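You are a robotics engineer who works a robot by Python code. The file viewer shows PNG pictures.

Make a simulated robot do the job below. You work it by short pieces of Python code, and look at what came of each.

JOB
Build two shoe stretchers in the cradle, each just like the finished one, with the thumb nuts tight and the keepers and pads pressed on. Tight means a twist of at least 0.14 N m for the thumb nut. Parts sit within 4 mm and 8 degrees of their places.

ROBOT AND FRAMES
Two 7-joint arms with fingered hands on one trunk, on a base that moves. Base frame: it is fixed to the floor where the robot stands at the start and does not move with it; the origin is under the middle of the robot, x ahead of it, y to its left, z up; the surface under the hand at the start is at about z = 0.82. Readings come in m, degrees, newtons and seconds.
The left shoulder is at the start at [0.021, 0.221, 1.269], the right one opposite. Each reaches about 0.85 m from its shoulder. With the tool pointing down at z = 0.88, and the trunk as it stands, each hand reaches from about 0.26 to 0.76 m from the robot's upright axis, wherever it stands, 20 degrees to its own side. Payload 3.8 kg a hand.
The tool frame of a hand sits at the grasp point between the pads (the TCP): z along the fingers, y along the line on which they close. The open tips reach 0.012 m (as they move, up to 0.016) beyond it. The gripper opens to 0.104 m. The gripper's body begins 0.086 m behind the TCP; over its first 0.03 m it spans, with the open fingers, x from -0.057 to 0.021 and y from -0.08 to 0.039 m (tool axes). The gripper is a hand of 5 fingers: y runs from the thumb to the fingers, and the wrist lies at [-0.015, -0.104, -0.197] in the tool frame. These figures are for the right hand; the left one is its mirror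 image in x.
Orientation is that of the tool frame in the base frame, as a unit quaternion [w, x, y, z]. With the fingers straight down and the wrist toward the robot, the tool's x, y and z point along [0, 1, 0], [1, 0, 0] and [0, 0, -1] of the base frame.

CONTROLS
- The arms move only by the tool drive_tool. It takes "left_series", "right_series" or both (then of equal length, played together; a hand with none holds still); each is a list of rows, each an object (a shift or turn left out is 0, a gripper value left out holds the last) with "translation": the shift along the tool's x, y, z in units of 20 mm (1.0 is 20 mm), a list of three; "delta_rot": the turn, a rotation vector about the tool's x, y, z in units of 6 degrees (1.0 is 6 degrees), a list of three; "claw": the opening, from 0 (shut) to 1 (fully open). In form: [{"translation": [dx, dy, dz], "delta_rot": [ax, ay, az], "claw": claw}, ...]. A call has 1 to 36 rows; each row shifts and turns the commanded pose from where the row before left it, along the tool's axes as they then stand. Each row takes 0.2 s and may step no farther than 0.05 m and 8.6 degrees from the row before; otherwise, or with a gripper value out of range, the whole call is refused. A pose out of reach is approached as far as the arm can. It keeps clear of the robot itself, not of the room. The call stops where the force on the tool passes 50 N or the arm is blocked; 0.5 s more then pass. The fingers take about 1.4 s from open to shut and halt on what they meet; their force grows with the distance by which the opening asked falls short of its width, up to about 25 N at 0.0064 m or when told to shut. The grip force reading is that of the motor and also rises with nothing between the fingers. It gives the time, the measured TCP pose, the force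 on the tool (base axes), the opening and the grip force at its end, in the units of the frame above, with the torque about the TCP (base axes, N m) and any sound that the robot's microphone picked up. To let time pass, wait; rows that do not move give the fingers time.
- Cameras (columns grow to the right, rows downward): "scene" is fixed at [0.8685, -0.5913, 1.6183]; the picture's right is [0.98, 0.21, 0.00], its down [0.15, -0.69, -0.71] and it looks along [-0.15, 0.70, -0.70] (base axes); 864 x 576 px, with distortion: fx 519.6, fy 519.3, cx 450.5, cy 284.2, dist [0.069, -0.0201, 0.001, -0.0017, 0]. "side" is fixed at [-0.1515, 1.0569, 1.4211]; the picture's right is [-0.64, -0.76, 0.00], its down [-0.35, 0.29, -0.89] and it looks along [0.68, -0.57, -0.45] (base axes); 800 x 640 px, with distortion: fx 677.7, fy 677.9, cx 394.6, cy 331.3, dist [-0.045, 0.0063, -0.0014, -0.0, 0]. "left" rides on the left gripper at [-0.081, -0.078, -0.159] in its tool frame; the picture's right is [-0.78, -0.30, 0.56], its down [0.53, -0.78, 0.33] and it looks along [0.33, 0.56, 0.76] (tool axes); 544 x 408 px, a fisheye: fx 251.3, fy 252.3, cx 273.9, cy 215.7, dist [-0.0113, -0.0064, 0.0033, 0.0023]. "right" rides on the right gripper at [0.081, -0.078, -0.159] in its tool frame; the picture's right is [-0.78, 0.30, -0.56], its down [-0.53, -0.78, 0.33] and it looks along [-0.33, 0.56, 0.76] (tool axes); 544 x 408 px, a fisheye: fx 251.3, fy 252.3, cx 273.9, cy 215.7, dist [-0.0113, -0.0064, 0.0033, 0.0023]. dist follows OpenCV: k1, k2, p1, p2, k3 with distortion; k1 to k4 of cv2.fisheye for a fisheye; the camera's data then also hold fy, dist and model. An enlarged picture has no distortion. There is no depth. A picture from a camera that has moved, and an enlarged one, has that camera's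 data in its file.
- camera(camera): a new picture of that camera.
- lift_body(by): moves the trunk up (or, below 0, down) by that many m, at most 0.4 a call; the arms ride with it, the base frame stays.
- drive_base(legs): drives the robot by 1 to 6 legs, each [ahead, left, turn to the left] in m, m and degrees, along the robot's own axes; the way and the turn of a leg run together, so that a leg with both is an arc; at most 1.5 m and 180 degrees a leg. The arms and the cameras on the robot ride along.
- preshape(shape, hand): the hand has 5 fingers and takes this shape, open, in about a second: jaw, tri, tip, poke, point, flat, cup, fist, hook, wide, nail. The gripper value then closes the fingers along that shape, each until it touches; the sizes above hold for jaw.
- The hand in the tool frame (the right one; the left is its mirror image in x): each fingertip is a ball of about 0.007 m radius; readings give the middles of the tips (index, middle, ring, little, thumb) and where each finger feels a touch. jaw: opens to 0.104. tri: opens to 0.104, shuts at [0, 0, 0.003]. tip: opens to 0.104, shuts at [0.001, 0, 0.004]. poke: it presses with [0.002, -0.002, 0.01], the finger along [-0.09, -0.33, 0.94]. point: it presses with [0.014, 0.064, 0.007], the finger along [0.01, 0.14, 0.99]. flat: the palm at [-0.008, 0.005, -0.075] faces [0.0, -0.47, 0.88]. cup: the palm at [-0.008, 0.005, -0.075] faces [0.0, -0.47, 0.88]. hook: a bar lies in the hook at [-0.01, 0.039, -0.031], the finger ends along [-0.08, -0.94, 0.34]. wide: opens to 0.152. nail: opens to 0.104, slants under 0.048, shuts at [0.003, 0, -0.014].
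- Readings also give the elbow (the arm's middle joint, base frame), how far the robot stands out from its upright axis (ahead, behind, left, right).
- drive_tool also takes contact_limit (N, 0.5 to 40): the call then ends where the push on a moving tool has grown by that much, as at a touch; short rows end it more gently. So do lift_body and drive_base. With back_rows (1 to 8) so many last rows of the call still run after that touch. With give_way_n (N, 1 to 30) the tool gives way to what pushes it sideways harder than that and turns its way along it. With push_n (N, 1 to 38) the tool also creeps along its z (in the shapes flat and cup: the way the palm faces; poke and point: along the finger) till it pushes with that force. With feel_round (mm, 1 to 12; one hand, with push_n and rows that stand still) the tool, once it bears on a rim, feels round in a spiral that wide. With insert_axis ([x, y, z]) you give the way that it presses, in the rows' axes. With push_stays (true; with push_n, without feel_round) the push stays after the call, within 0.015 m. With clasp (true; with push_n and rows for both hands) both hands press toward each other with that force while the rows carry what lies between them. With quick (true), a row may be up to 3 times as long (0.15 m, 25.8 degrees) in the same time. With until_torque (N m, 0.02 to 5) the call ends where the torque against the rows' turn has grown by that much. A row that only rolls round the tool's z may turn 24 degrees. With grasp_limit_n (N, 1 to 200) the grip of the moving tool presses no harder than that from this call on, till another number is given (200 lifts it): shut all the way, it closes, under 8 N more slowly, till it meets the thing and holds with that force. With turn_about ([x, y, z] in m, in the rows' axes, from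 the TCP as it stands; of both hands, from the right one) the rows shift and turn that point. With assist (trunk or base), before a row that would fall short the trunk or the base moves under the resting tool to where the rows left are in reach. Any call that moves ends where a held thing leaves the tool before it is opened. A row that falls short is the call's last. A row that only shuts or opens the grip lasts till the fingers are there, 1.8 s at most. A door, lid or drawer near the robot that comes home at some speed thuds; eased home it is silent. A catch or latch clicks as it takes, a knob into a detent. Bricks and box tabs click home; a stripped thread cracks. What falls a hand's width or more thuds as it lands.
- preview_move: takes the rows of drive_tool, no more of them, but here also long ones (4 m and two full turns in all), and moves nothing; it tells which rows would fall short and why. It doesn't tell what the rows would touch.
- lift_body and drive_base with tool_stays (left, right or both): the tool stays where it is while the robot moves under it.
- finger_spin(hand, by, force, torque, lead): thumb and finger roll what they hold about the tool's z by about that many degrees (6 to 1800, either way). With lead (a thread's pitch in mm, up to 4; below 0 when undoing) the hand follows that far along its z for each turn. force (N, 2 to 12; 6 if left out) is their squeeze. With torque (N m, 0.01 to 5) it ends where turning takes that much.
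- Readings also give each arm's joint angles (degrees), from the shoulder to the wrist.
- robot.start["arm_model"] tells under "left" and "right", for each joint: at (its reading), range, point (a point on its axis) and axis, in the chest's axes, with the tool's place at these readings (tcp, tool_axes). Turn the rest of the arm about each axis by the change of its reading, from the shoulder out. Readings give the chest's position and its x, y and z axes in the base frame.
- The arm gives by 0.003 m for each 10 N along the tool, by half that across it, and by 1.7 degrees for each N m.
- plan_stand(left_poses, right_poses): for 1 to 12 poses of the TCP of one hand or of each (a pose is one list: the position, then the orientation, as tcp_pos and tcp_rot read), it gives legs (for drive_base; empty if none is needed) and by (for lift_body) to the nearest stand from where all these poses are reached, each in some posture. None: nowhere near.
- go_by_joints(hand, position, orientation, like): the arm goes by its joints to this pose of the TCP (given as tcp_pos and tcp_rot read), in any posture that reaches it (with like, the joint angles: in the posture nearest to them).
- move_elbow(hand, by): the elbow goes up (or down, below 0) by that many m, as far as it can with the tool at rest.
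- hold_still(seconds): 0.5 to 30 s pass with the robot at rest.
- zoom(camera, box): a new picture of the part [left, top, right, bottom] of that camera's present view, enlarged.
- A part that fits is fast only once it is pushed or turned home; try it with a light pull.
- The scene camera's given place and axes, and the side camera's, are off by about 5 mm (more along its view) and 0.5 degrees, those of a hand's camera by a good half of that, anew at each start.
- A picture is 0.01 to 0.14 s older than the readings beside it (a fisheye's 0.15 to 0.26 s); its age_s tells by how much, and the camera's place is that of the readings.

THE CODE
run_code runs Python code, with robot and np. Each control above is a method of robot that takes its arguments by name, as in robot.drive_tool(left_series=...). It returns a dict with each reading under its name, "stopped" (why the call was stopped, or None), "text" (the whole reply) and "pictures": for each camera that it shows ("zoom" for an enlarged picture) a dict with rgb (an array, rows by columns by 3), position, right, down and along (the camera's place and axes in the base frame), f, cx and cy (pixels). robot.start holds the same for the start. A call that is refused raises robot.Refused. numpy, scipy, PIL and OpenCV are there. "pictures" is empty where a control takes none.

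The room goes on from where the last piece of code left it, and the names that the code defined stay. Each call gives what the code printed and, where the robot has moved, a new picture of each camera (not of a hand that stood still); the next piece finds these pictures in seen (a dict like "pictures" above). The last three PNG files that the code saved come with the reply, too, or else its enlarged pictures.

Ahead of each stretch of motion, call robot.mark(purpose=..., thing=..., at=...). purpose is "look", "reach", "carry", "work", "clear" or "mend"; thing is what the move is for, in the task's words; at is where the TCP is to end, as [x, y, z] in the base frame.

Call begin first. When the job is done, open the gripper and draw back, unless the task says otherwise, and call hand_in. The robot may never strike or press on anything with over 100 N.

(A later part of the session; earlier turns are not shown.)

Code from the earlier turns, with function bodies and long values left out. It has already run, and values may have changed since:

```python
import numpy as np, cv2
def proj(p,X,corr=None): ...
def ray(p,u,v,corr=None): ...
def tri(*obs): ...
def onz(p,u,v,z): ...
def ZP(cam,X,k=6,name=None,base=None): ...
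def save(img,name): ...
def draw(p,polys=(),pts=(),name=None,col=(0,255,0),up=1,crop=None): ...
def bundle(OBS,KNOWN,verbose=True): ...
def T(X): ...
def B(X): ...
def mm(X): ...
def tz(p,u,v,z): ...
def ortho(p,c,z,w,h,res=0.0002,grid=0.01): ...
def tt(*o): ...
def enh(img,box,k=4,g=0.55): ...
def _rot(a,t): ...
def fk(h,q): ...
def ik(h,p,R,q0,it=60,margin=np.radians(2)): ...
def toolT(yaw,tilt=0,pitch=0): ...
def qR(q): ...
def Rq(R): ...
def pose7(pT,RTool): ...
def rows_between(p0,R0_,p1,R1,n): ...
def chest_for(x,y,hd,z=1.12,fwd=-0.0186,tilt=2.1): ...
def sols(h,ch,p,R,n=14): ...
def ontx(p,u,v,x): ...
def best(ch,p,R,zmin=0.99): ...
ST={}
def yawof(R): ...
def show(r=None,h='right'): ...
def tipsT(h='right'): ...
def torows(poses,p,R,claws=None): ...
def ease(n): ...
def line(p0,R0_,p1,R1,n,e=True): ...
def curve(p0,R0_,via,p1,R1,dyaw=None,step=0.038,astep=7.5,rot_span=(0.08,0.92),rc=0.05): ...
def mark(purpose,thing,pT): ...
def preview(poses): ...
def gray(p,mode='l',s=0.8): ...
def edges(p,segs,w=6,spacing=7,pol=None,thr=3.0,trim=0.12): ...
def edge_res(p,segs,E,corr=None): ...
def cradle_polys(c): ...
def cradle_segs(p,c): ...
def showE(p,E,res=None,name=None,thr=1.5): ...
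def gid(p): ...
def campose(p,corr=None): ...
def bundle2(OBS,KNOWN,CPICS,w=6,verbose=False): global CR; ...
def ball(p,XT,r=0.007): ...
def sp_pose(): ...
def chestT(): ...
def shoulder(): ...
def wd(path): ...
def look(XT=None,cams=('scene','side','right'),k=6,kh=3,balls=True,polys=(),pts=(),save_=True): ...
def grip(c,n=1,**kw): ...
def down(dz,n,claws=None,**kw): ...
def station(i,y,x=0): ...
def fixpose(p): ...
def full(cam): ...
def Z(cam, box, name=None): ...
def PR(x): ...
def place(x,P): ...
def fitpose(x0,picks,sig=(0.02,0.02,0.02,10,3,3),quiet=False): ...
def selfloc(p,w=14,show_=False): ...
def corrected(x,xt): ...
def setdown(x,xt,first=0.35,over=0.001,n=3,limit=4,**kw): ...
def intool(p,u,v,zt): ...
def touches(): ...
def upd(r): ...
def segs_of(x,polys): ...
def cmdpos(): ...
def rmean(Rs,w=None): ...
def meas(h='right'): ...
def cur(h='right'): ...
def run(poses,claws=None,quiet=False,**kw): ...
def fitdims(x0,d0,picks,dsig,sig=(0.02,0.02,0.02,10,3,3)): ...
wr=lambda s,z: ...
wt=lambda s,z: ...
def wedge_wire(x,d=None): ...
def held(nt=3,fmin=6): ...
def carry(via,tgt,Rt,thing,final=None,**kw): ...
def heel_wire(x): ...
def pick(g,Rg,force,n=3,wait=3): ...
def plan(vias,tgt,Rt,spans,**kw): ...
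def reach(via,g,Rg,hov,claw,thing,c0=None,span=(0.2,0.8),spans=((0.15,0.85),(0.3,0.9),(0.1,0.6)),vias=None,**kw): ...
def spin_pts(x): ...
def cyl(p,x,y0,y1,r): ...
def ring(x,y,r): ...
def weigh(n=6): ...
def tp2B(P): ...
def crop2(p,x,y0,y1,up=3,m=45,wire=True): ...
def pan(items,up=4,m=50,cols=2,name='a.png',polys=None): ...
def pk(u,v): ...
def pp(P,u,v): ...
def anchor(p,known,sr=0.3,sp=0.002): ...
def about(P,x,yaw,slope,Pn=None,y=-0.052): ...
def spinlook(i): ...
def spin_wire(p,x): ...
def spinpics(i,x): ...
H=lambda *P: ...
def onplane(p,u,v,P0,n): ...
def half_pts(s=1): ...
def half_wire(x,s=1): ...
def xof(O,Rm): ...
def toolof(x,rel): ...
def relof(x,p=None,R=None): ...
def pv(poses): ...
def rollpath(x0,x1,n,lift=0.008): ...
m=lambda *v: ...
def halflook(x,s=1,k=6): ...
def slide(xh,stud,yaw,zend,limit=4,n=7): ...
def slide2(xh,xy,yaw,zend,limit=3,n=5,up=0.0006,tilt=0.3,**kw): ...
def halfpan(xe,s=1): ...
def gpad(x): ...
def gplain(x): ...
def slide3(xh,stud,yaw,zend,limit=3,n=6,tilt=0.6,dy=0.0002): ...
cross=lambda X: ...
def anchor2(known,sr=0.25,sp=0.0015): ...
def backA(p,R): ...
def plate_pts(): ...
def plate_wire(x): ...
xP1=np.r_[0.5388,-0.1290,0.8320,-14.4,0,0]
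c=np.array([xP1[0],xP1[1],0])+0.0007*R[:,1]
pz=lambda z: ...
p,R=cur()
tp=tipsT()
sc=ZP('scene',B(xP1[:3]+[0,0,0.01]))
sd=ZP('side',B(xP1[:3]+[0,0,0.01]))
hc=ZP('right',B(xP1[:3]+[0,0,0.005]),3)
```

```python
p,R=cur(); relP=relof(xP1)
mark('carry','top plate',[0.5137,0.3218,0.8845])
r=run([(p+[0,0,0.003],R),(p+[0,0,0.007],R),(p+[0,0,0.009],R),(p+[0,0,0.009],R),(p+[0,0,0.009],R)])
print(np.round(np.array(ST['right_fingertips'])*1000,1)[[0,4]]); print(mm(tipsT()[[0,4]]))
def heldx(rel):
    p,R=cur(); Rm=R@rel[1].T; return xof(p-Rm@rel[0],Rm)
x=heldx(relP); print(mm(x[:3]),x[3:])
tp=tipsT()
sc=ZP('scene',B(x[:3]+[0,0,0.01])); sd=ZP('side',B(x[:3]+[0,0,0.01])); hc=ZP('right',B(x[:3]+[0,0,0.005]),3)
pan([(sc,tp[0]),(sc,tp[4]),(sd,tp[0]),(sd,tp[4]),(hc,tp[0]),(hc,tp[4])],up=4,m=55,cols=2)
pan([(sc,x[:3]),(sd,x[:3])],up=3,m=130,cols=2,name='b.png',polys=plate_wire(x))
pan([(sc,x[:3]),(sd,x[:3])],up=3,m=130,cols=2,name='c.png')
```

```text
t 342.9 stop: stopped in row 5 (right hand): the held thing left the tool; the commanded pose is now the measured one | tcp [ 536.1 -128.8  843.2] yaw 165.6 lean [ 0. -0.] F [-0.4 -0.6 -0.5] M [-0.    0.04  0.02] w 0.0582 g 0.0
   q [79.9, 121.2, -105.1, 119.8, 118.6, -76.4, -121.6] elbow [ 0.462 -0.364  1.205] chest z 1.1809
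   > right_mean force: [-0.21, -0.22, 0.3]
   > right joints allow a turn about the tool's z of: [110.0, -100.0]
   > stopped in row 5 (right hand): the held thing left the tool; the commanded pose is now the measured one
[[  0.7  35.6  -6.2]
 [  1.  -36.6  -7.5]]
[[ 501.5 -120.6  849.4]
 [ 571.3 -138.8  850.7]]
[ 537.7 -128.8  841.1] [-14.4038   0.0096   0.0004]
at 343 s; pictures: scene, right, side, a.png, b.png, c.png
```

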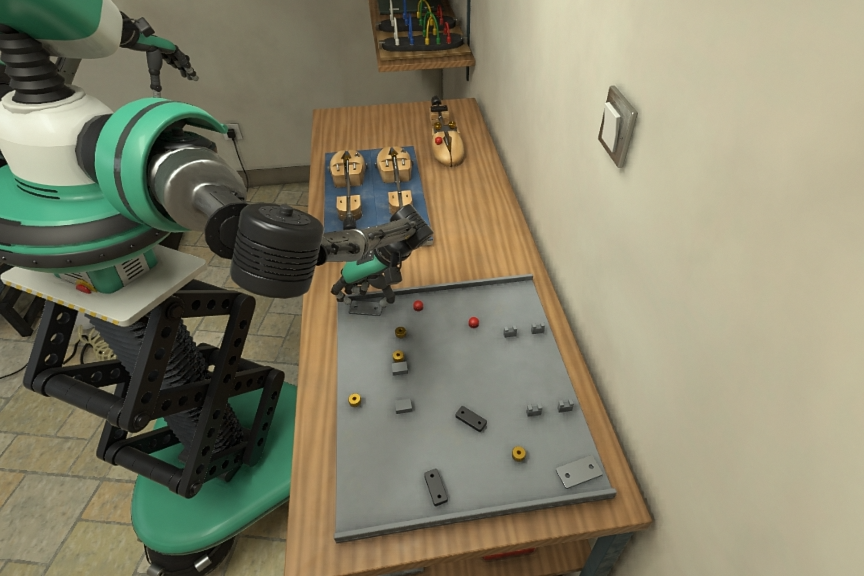

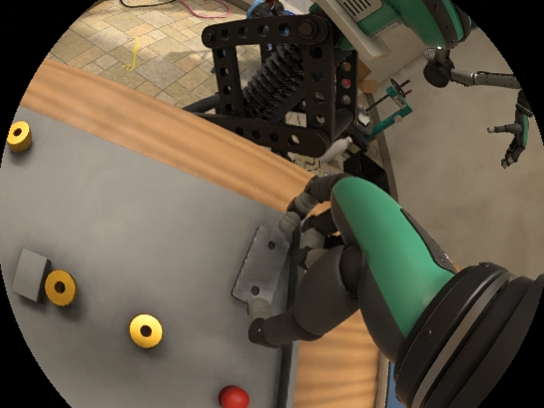

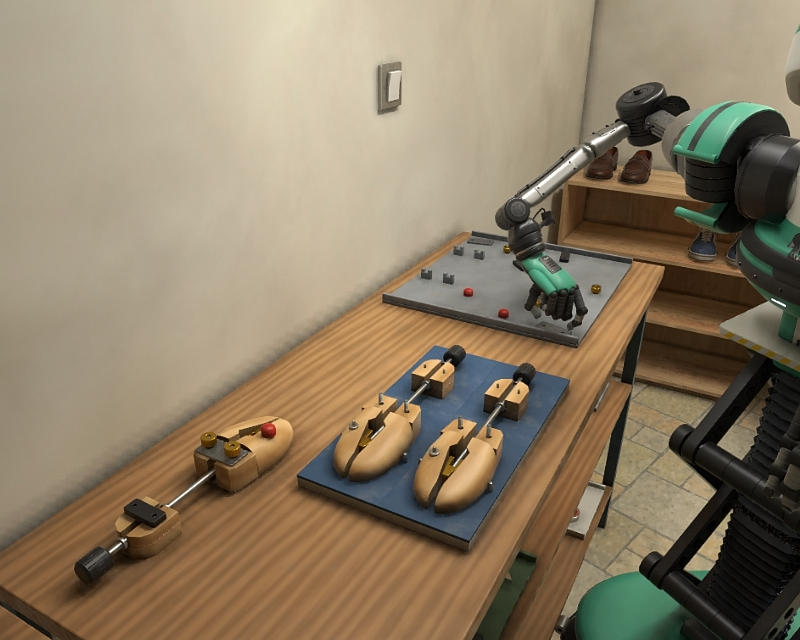

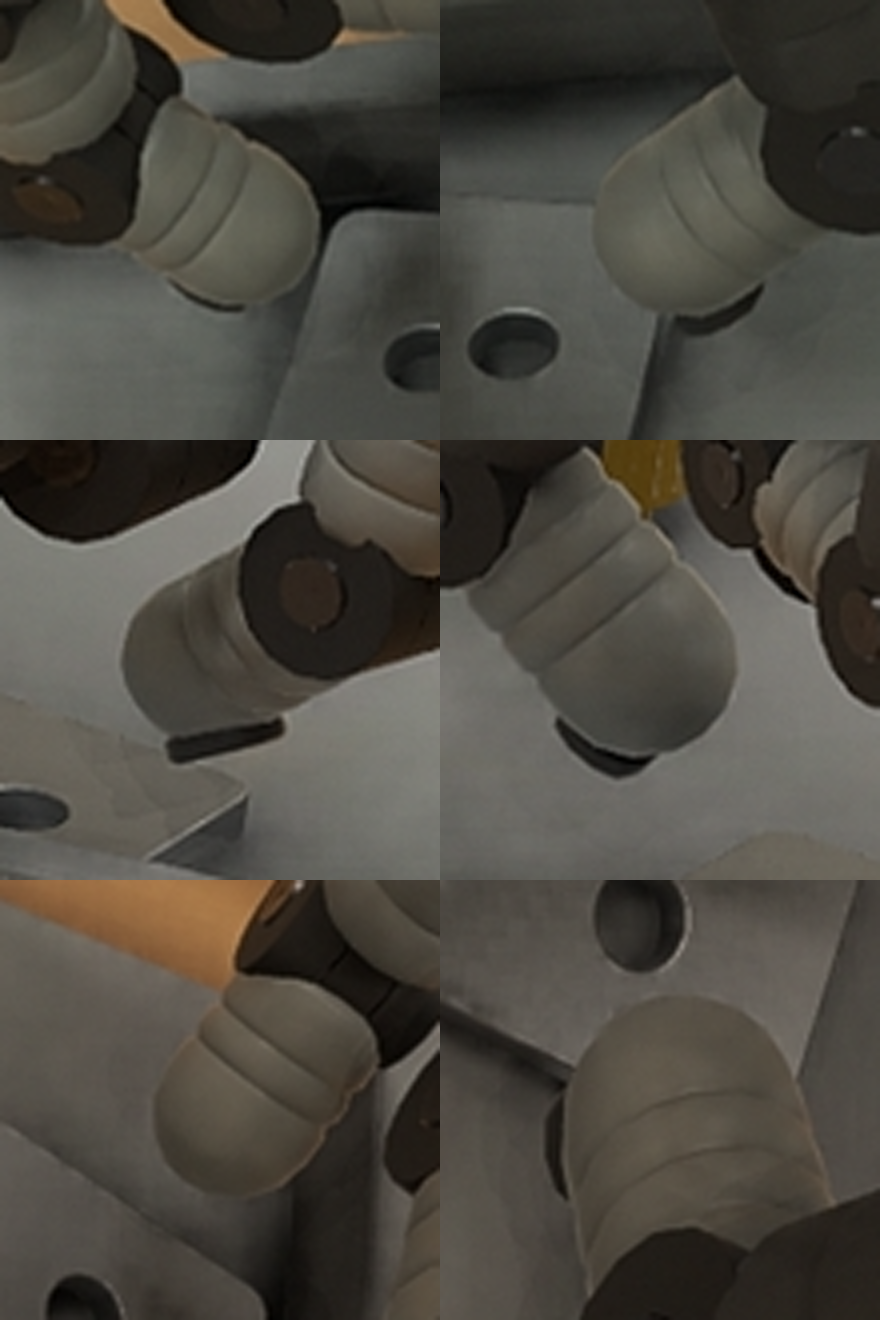

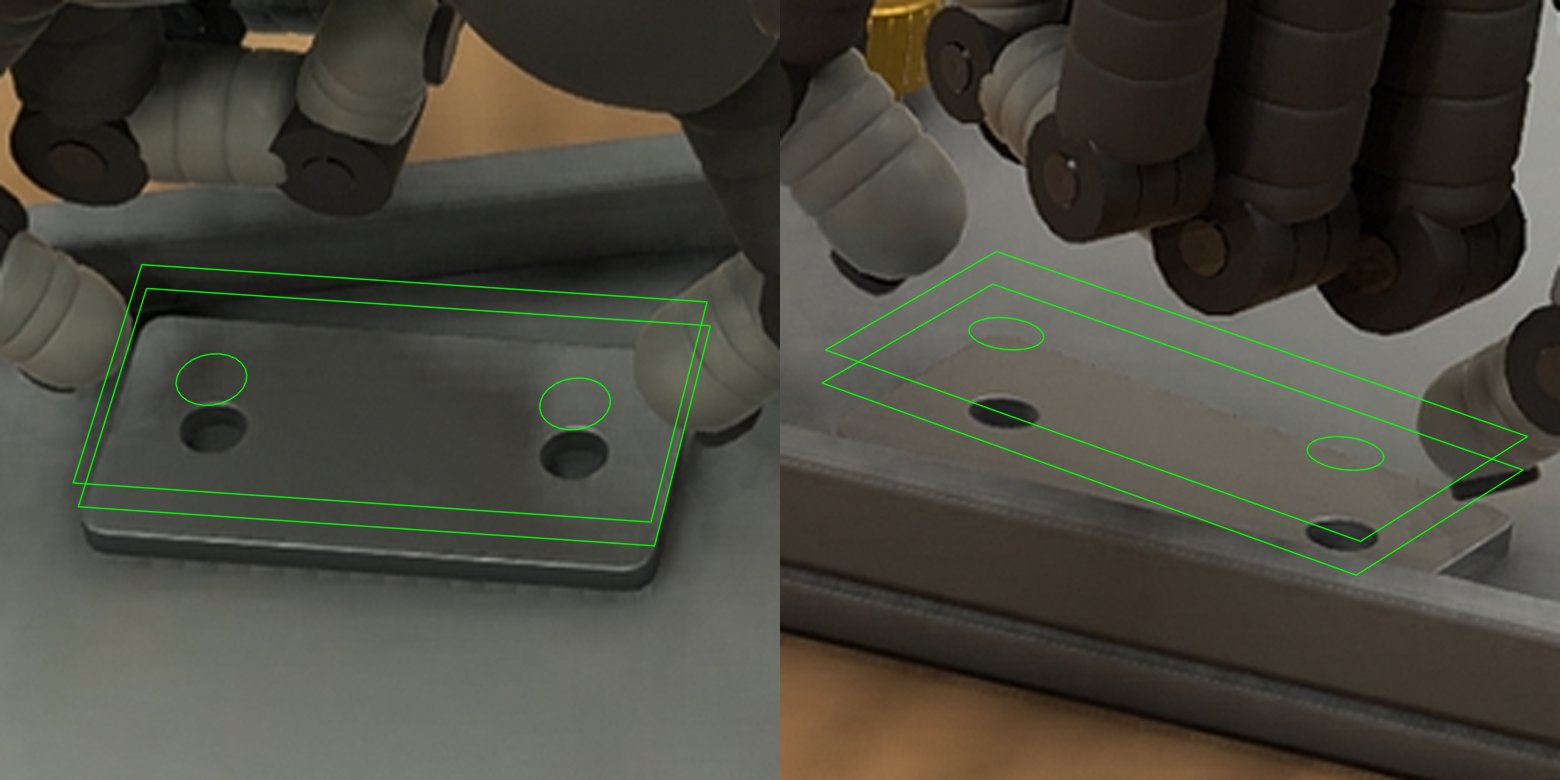

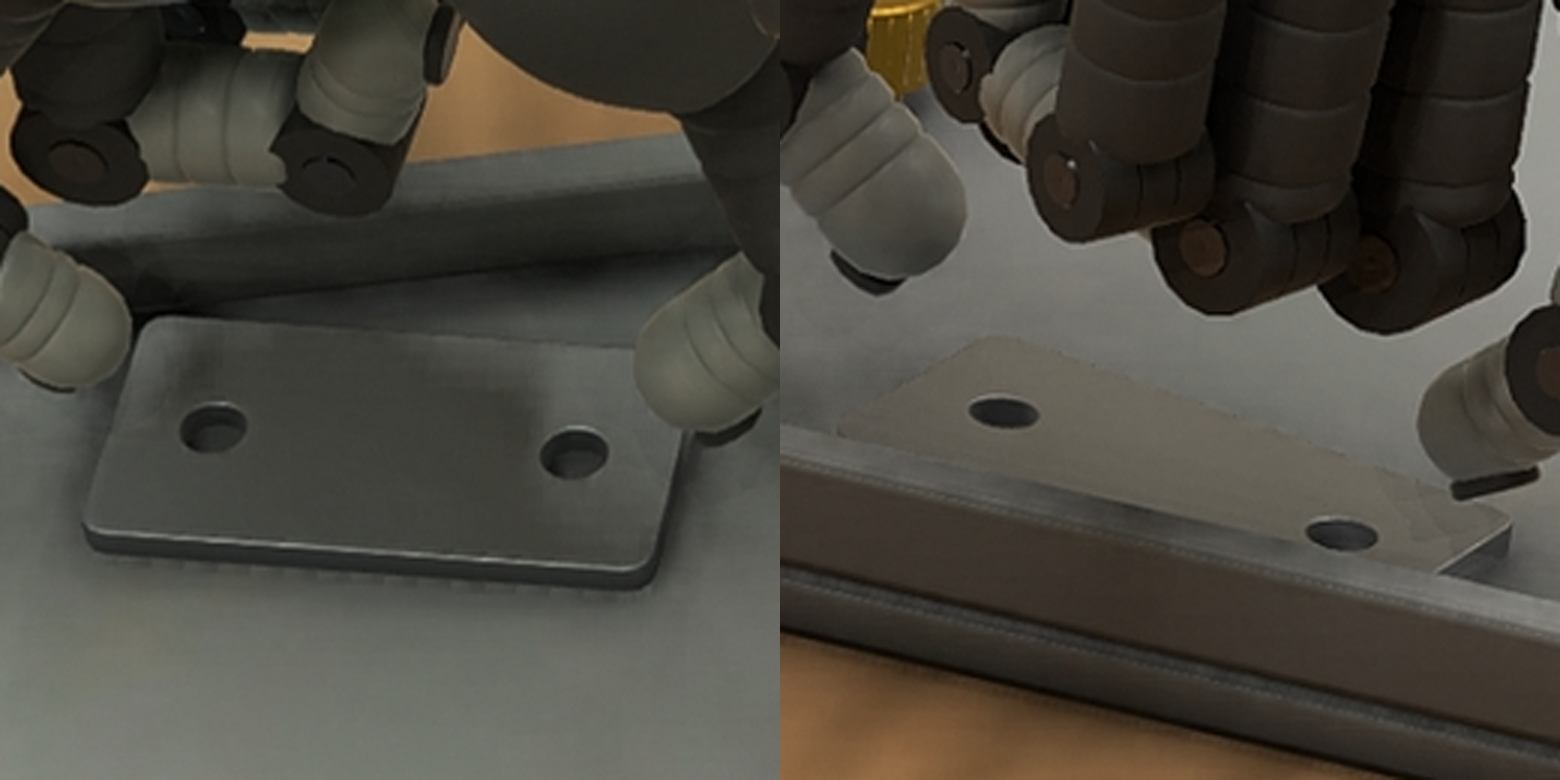

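```python
p,R=cur(); R=toolT(165.6)
c=xP1[:3]-R@np.array([0.0003,-0.0006,0])
pz=lambda z:np.array([c[0],c[1],z])
mark('mend','top plate',pz(0.831))
r=run([(pz(z),R) for z in (0.839,0.8355,0.833,0.8322)],[0.56]*4,contact_limit=3)
p,R=cur()
r=run([(p,R)]*4,[0.56]*4,push_n=3)
print(np.round(np.array(ST['right_fingertips'])*1000,1)[[0,4]]); print(mm(tipsT()[[0,4]]))
tp=tipsT(); x=xP1
sc=ZP('scene',B(x[:3]+[0,0,0.01])); sd=ZP('side',B(x[:3]+[0,0,0.01])); hc=ZP('right',B(x[:3]+[0,0,0.005]),3)
pan([(sc,tp[0]),(sc,tp[4]),(sd,tp[0]),(sd,tp[4]),(hc,tp[0]),(hc,tp[4])],up=4,m=55,cols=2)
```

```text
t 344.2 stop: None | tcp [ 538.8 -128.7  832.4] yaw 165.6 lean [-0. -0.] F [ 1.1 -0.3  2.1] M [0.01 0.09 0.02] w 0.058 g 0.0
   q [79.7, 119.7, -106.5, 118.4, 118.6, -75.2, -122.5] elbow [ 0.474 -0.36   1.204] chest z 1.181
   > right_touch: [[0.004, 0.0357, 0.0019], -, -, -, -]
   > right joints allow a turn about the tool's z of: [110.0, -100.0]
t 345.3 stop: None | tcp [ 539.8 -128.9  833.3] yaw 165.6 lean [-0. -0.] F [ 0.3 -0.6  2.1] M [ 0.01  0.09 -0.01] w 0.0584 g 0.2
   q [79.7, 119.8, -106.4, 118.4, 118.7, -75.3, -122.5] elbow [ 0.474 -0.362  1.206] chest z 1.1809
   > right_mean force: [0.35, -0.5, 3.39]
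   > right_touch: [[0.0028, 0.0345, 0.0022], -, -, -, -]
   > right joints allow a turn about the tool's z of: [110.0, -100.0]
[[ -0.2  36.6  -6.7]
 [  1.  -36.6  -7.5]]
[[ 504.4 -119.6  840. ]
 [ 575.  -139.   840.8]]
at 345 s; pictures: scene, right, side, a.png
```

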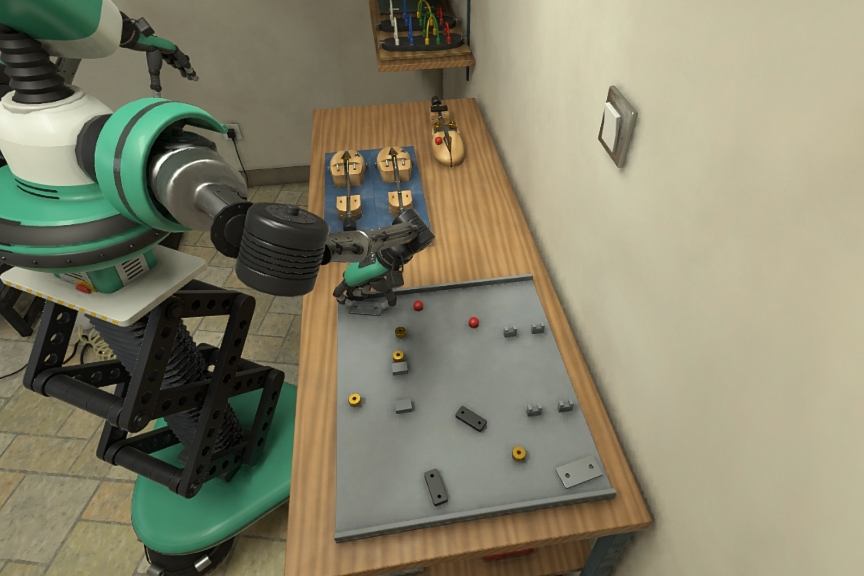

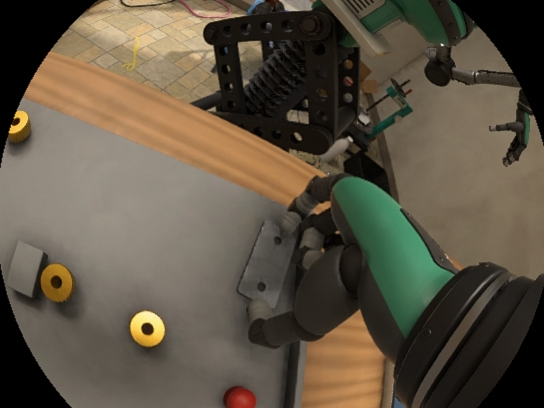

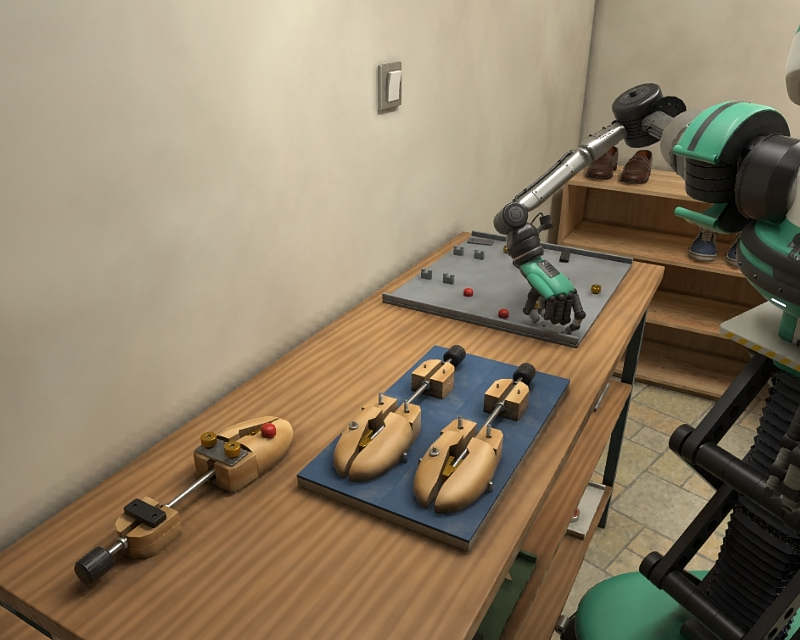

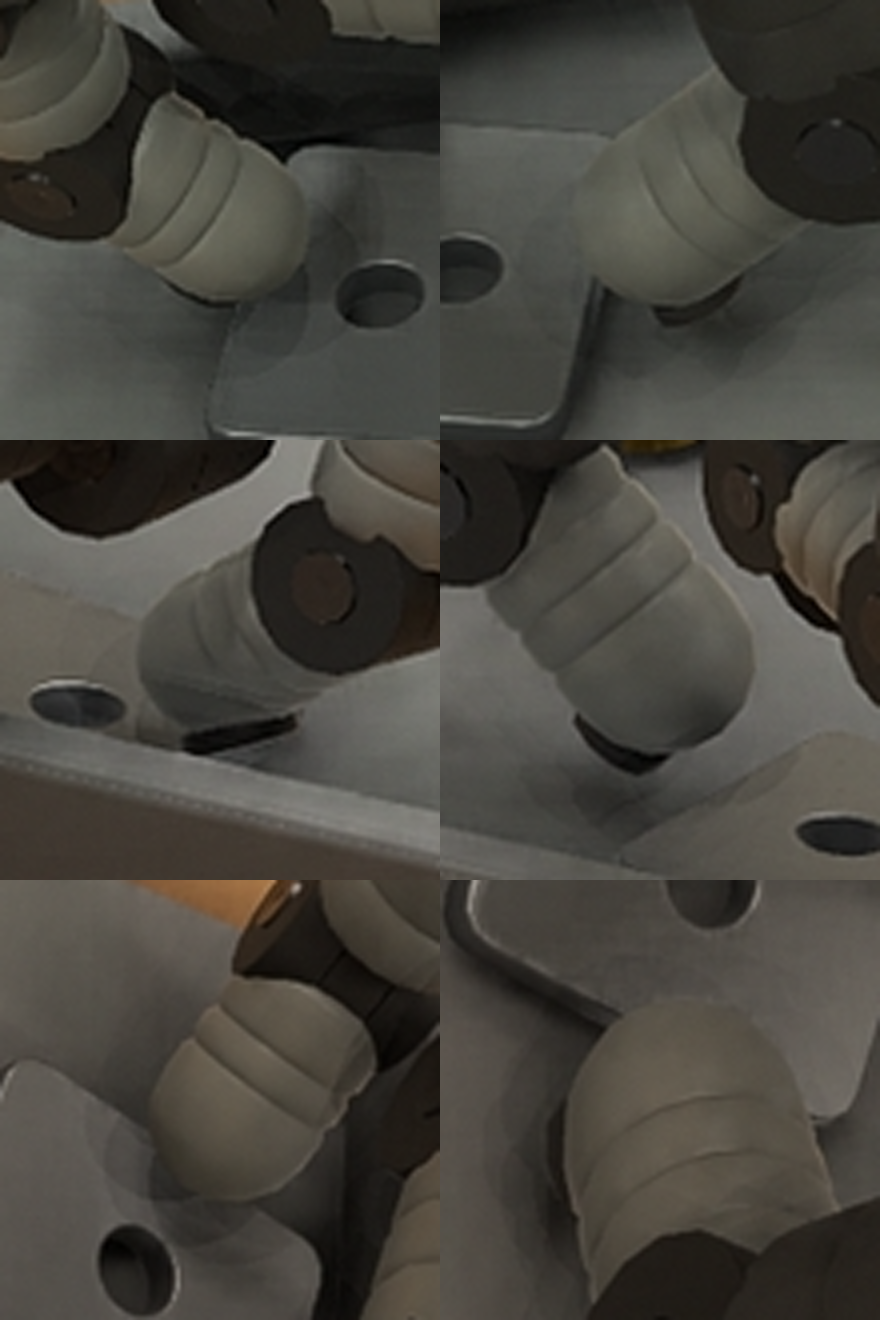

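```python
p,R=cur(); R=toolT(165.6)
p1=p+0.0019*R[:,1]
mark('work','top plate',[0.540,-0.168,0.831])
r=run([(p1,R)]*5,push_n=3.5)
tch=ST.get('right_touch'); print(tch)
print(np.round(np.array(ST['right_fingertips'])*1000,1)[[0,4]]); print(mm(tipsT()[[0,4]]))
tp=tipsT(); x=xP1
sc=ZP('scene',B(x[:3]+[0,0,0.01])); sd=ZP('side',B(x[:3]+[0,0,0.01])); hc=ZP('right',B(x[:3]+[0,0,0.005]),3)
pan([(sc,tp[0]),(sc,tp[4]),(sd,tp[0]),(sd,tp[4]),(hc,tp[0]),(hc,tp[4])],up=4,m=55,cols=2)
p,R=cur()
path=line(p,R,np.array([0.540,-0.168,p[2]]),toolT(180),8)
path2=line(*path[-1],np.array([0.540,-0.168,0.845]),toolT(180),2)+line(np.array([0.540,-0.168,0.845]),toolT(180),np.array([0.540,-0.168,0.84]),toolT(90),6)+[(np.array([0.540,-0.168,0.821]),toolT(90))]
pv(path+path2); print(wd(path+path2))
```

```text
t 346.7 stop: None | tcp [ 536.1 -127.5  830.9] yaw 165.6 lean [ 0. -0.] F [-0.2 -0.   1.7] M [0.01 0.05 0.03] w 0.058 g 0.0
   q [79.5, 119.6, -106.8, 118.6, 118.4, -74.5, -122.4] elbow [ 0.471 -0.361  1.202] chest z 1.181
   > right_mean force: [-0.22, 0.21, 0.45]
   > right_touch: [[0.0003, 0.0333, -0.0009], -, -, -, -]
   > right joints allow a turn about the tool's z of: [110.0, -100.0]
[[0.0003, 0.0333, -0.0009], None, None, None, None]
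[[  0.   36.3  -6.6]
 [  1.  -36.6  -7.5]]
[[ 500.9 -118.4  837.5]
 [ 571.3 -137.5  838.4]]
preview(18): every row is in reach
[0.37 0.37 0.37 0.37 0.37 0.37 0.37 0.37 0.37 0.37 0.37 0.37 0.37 0.35 0.34 0.32 0.33]
at 347 s; pictures: scene, right, side, a.png
```

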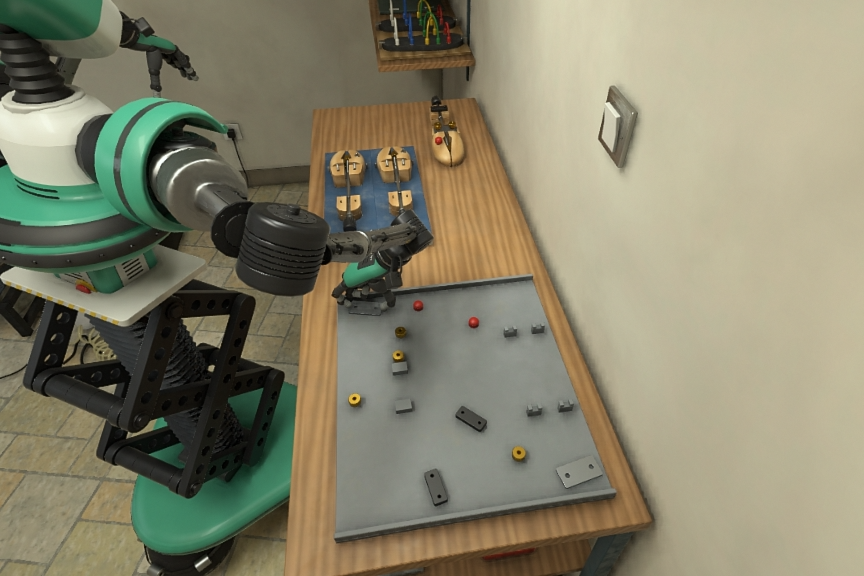

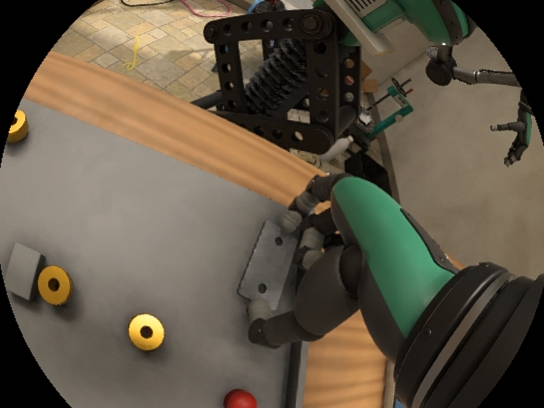

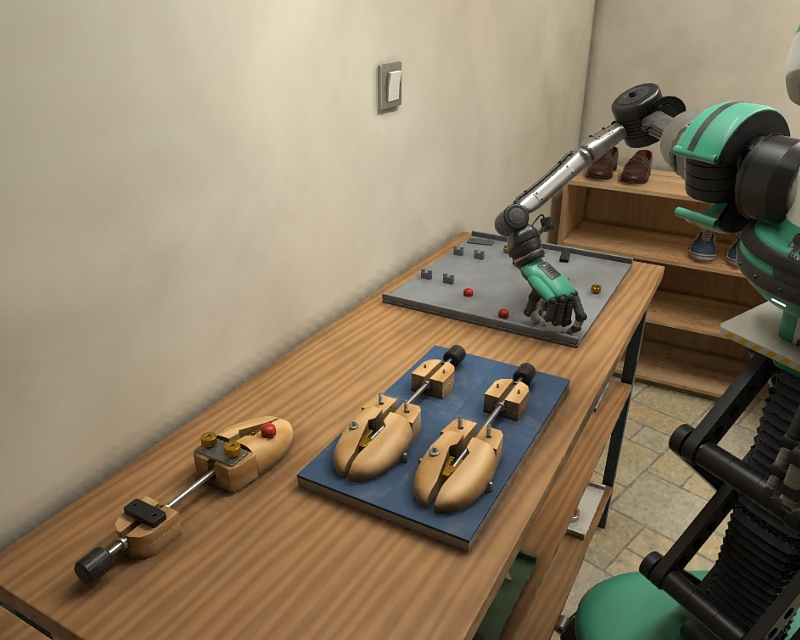

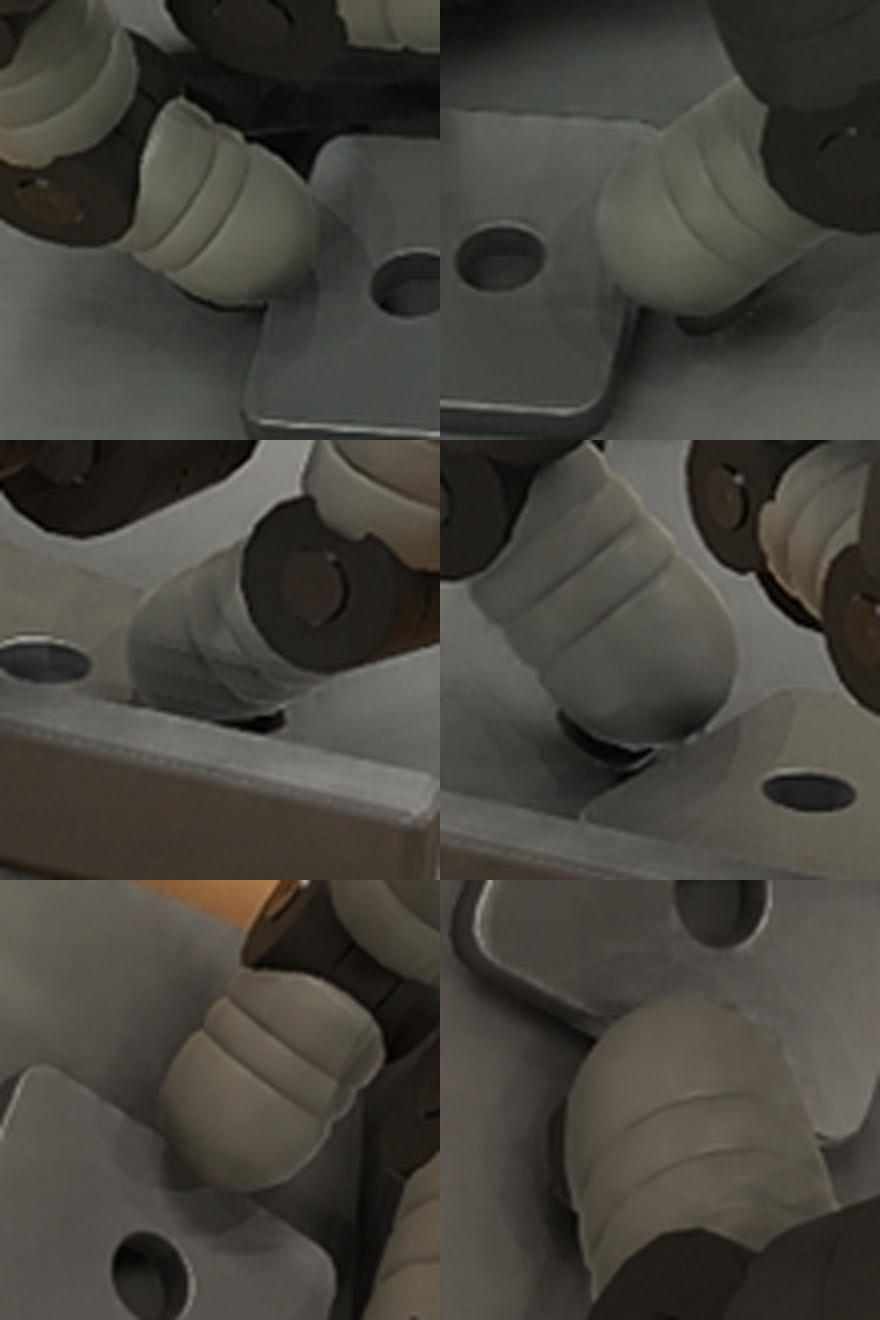

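```python
p,R=cur()
r=run([(p,R)]*3,[0.56,0.0,0.0],push_n=3,grasp_limit_n=5)
print(np.round(np.array(ST['right_fingertips'])*1000,1)[[0,4]]); print(mm(tipsT()[[0,4]]))
tp=tipsT(); x=xP1
sc=ZP('scene',B(x[:3]+[0,0,0.01])); sd=ZP('side',B(x[:3]+[0,0,0.01])); hc=ZP('right',B(x[:3]+[0,0,0.005]),3)
pan([(sc,tp[0]),(sc,tp[4]),(sd,tp[0]),(sd,tp[4]),(hc,tp[0]),(hc,tp[4])],up=4,m=55,cols=2)
draw(sc,plate_wire(xP1),name='b.png')
```

```text
t 349.8 stop: None | tcp [ 537.7 -127.5  827.9] yaw 165.6 lean [ 0. -0.] F [-0.5 -0.7 -0.2] M [0. 0. 0.] w 0.0 g 4.7
   q [79.5, 119.4, -107.1, 118.5, 118.3, -74.2, -122.5] elbow [ 0.471 -0.361  1.202] chest z 1.1809
   > right_mean force: [-0.06, -0.04, 0.18]
   > right joints allow a turn about the tool's z of: [110.0, -100.0]
[[  3.4   5.6 -13.3]
 [  2.   -7.9 -15. ]]
[[ 531.4 -129.4  841.2]
 [ 544.8 -131.4  842.9]]
at 350 s; pictures: scene, right, side, a.png, b.png
```

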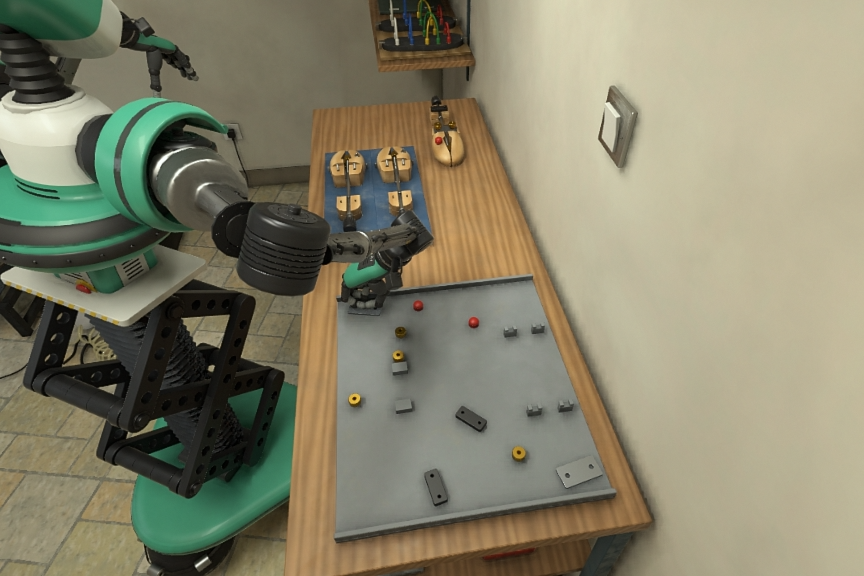

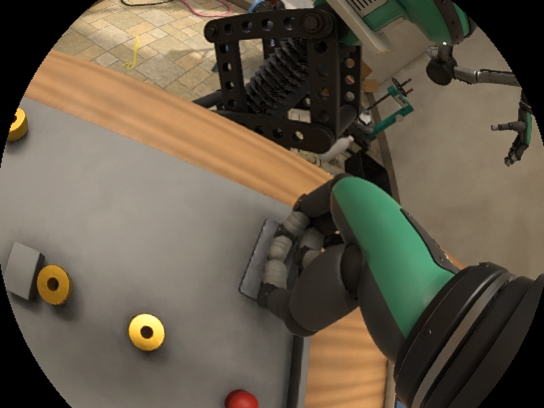

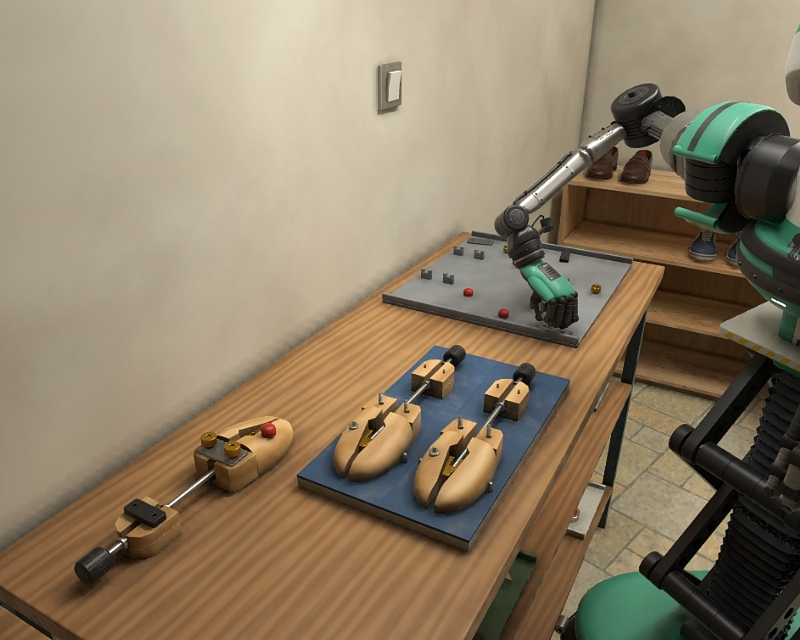

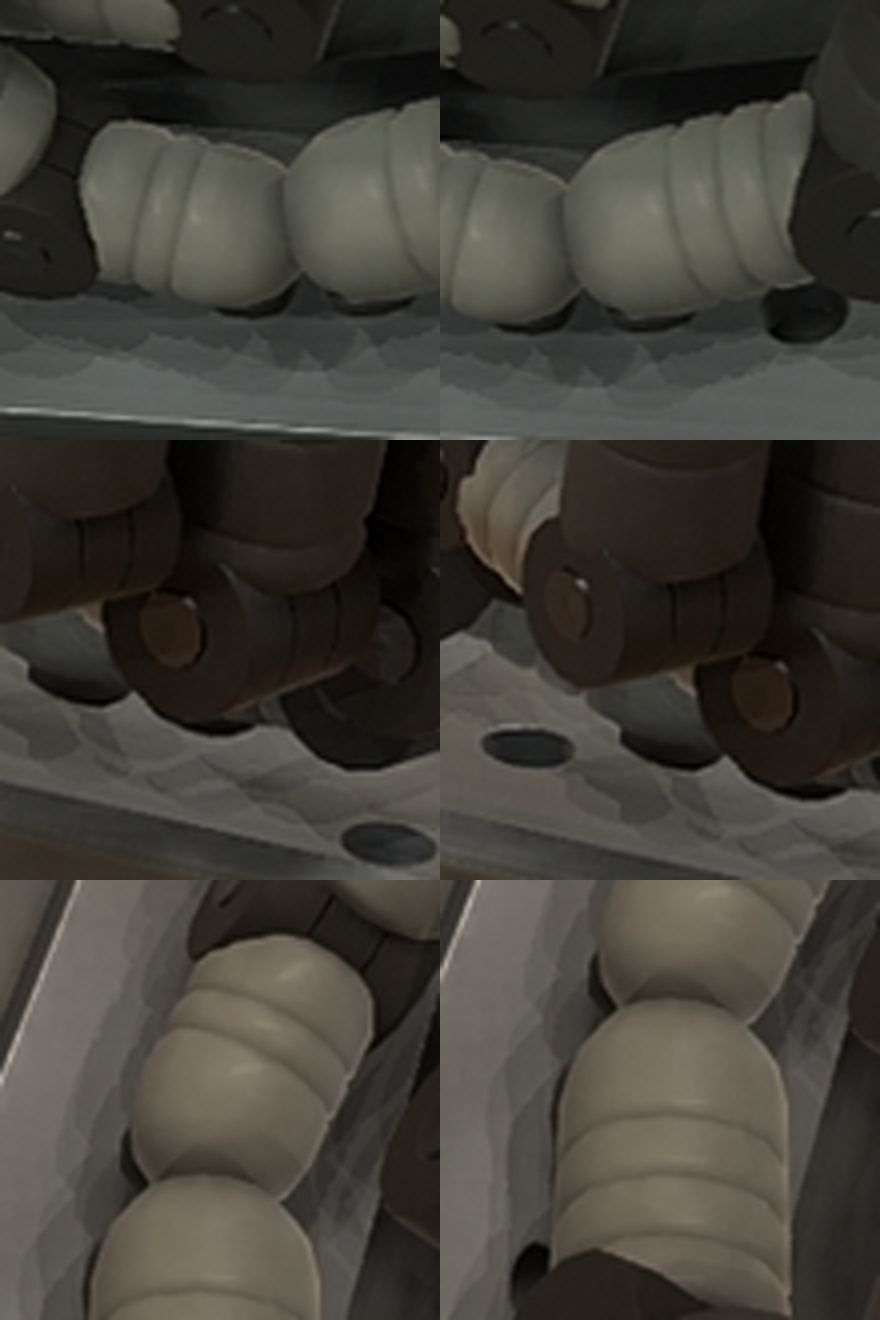

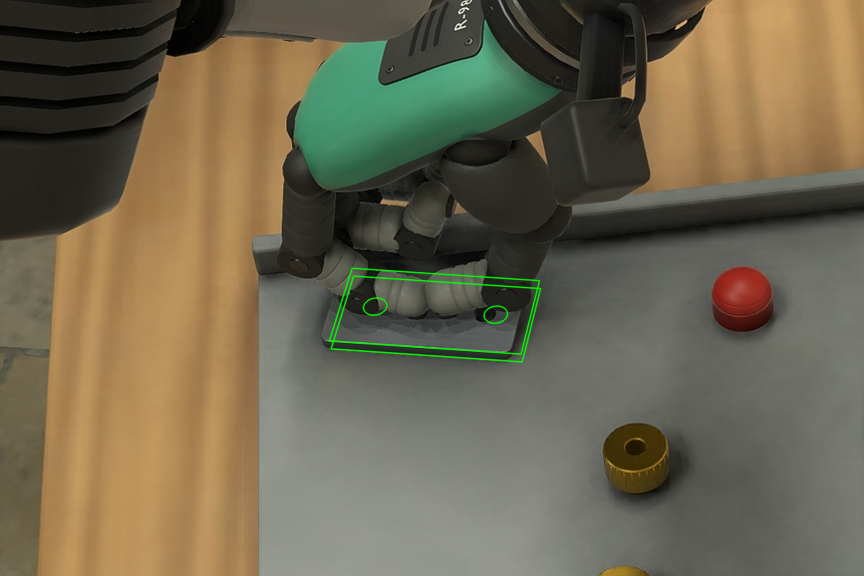

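```python
p,R=cur(); R=toolT(165.6)
p1=np.array([0.5362,-0.1272,0.8252])
mark('work','top plate',[0.536,-0.166,0.825])
r=run([(p1,R)]*3,push_n=4,quiet=True); show(r)
p,R=cur()
r=run(line(p,R,p+[0,-0.040,0],R,8),push_n=4)
sc=ZP('scene',B([0.536,-0.15,0.84])); draw(sc,plate_wire(np.r_[xP1[:3]+[-0.003,-0.04,0],xP1[3:]]),name='b.png')
```

```text
t 350.9 stop: None | tcp [ 535.8 -127.6  824.7] yaw 165.6 lean [ 0. -0.] F [-0.2 -1.5  4.6] M [-0.06  0.04  0.01] w 0.0 g 5.3
   q [79.2, 118.9, -107.8, 118.3, 118.2, -73.3, -122.7] elbow [ 0.475 -0.361  1.201] chest z 1.181
   > right_mean force: [0.04, 0.13, 2.48]
   > right joints allow a turn about the tool's z of: [110.0, -100.0]
t 352.9 stop: None | tcp [ 535.5 -168.   821.8] yaw 165.6 lean [ 0. -0.] F [-0.   0.4  3. ] M [ 0.03  0.04 -0.01] w 0.0 g 5.3
   q [77.8, 123.6, -109.3, 117.0, 118.1, -74.2, -129.2] elbow [ 0.455 -0.37   1.213] chest z 1.181
   > right joints allow a turn about the tool's z of: [100.0, -90.0]
at 353 s; pictures: scene, right, side, b.png
```

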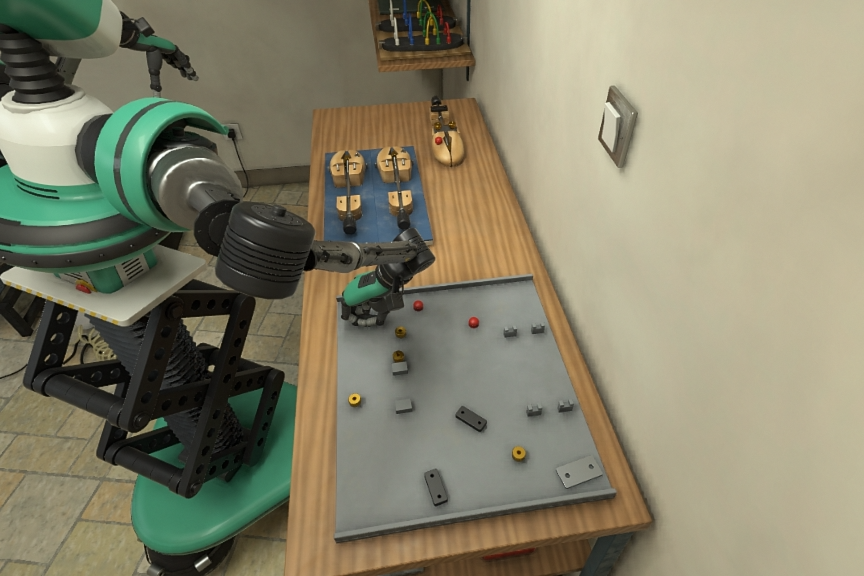

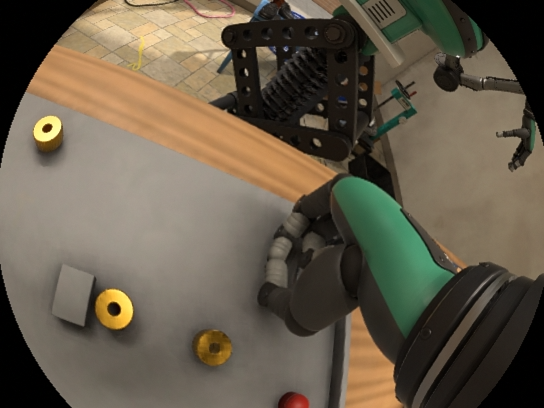

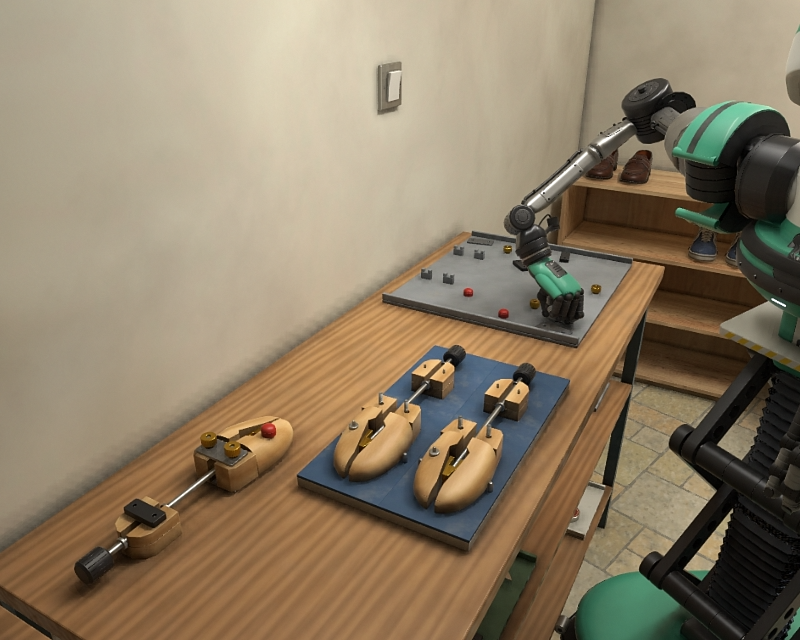

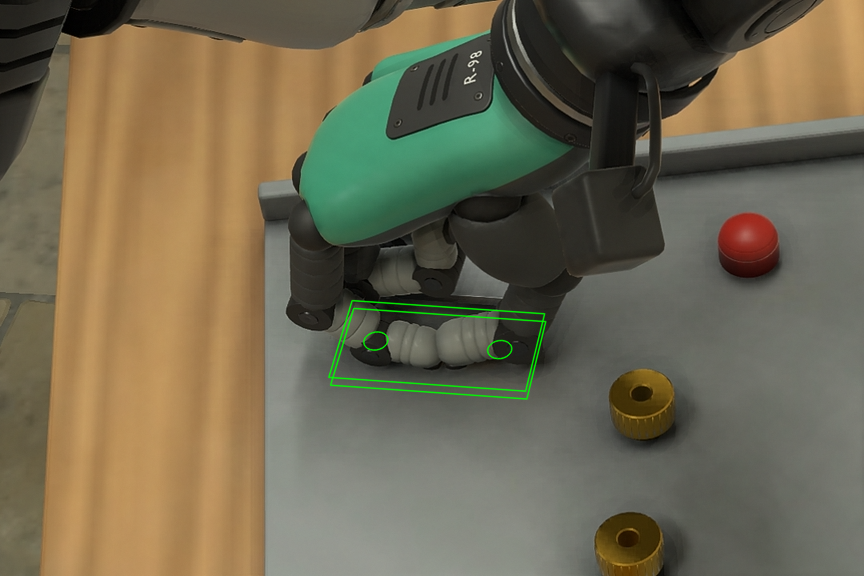

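```python
p,R=cur(); R=toolT(165.6)
xg=xP1.copy(); xg[:2]+=[-0.0033,0.0003]
pt=np.array([xg[0],xg[1],0.845])
mark('mend','top plate',[xg[0],xg[1],0.834])
path=curve(p,R,[p+[0,0,0.016]],pt,R,step=0.012)
n=len(path); cl=[0]+list(np.linspace(0.15,0.63,n-1))
r=run(path+[path[-1]]*2,cl+[0.63]*2)
sc=ZP('scene',B(xg[:3]+[0,0,0.01])); sd=ZP('side',B(xg[:3]+[0,0,0.01]))
pan([(sc,xg[:3]),(sd,xg[:3])],up=3,m=130,cols=2,name='b.png',polys=plate_wire(xg))
print(np.round(np.array(ST['right_fingertips'])*1000,1)[[0,4]])
```

```text
t 355.0 stop: None | tcp [ 535.5 -128.3  844.2] yaw 165.6 lean [ 0. -0.] F [-0.4  0.1  0.4] M [-0.02  0.03 -0.02] w 0.0646 g 0.1
   q [78.0, 121.0, -104.1, 120.1, 119.3, -75.4, -121.9] elbow [ 0.468 -0.36   1.208] chest z 1.1809
   > right_mean force: [-0.2, -0.3, -0.07]
   > right joints allow a turn about the tool's z of: [110.0, -100.0]
[[ -0.9  40.5  -1. ]
 [ -0.6 -39.6  -1.9]]
at 355 s; pictures: scene, right, side, b.png
```

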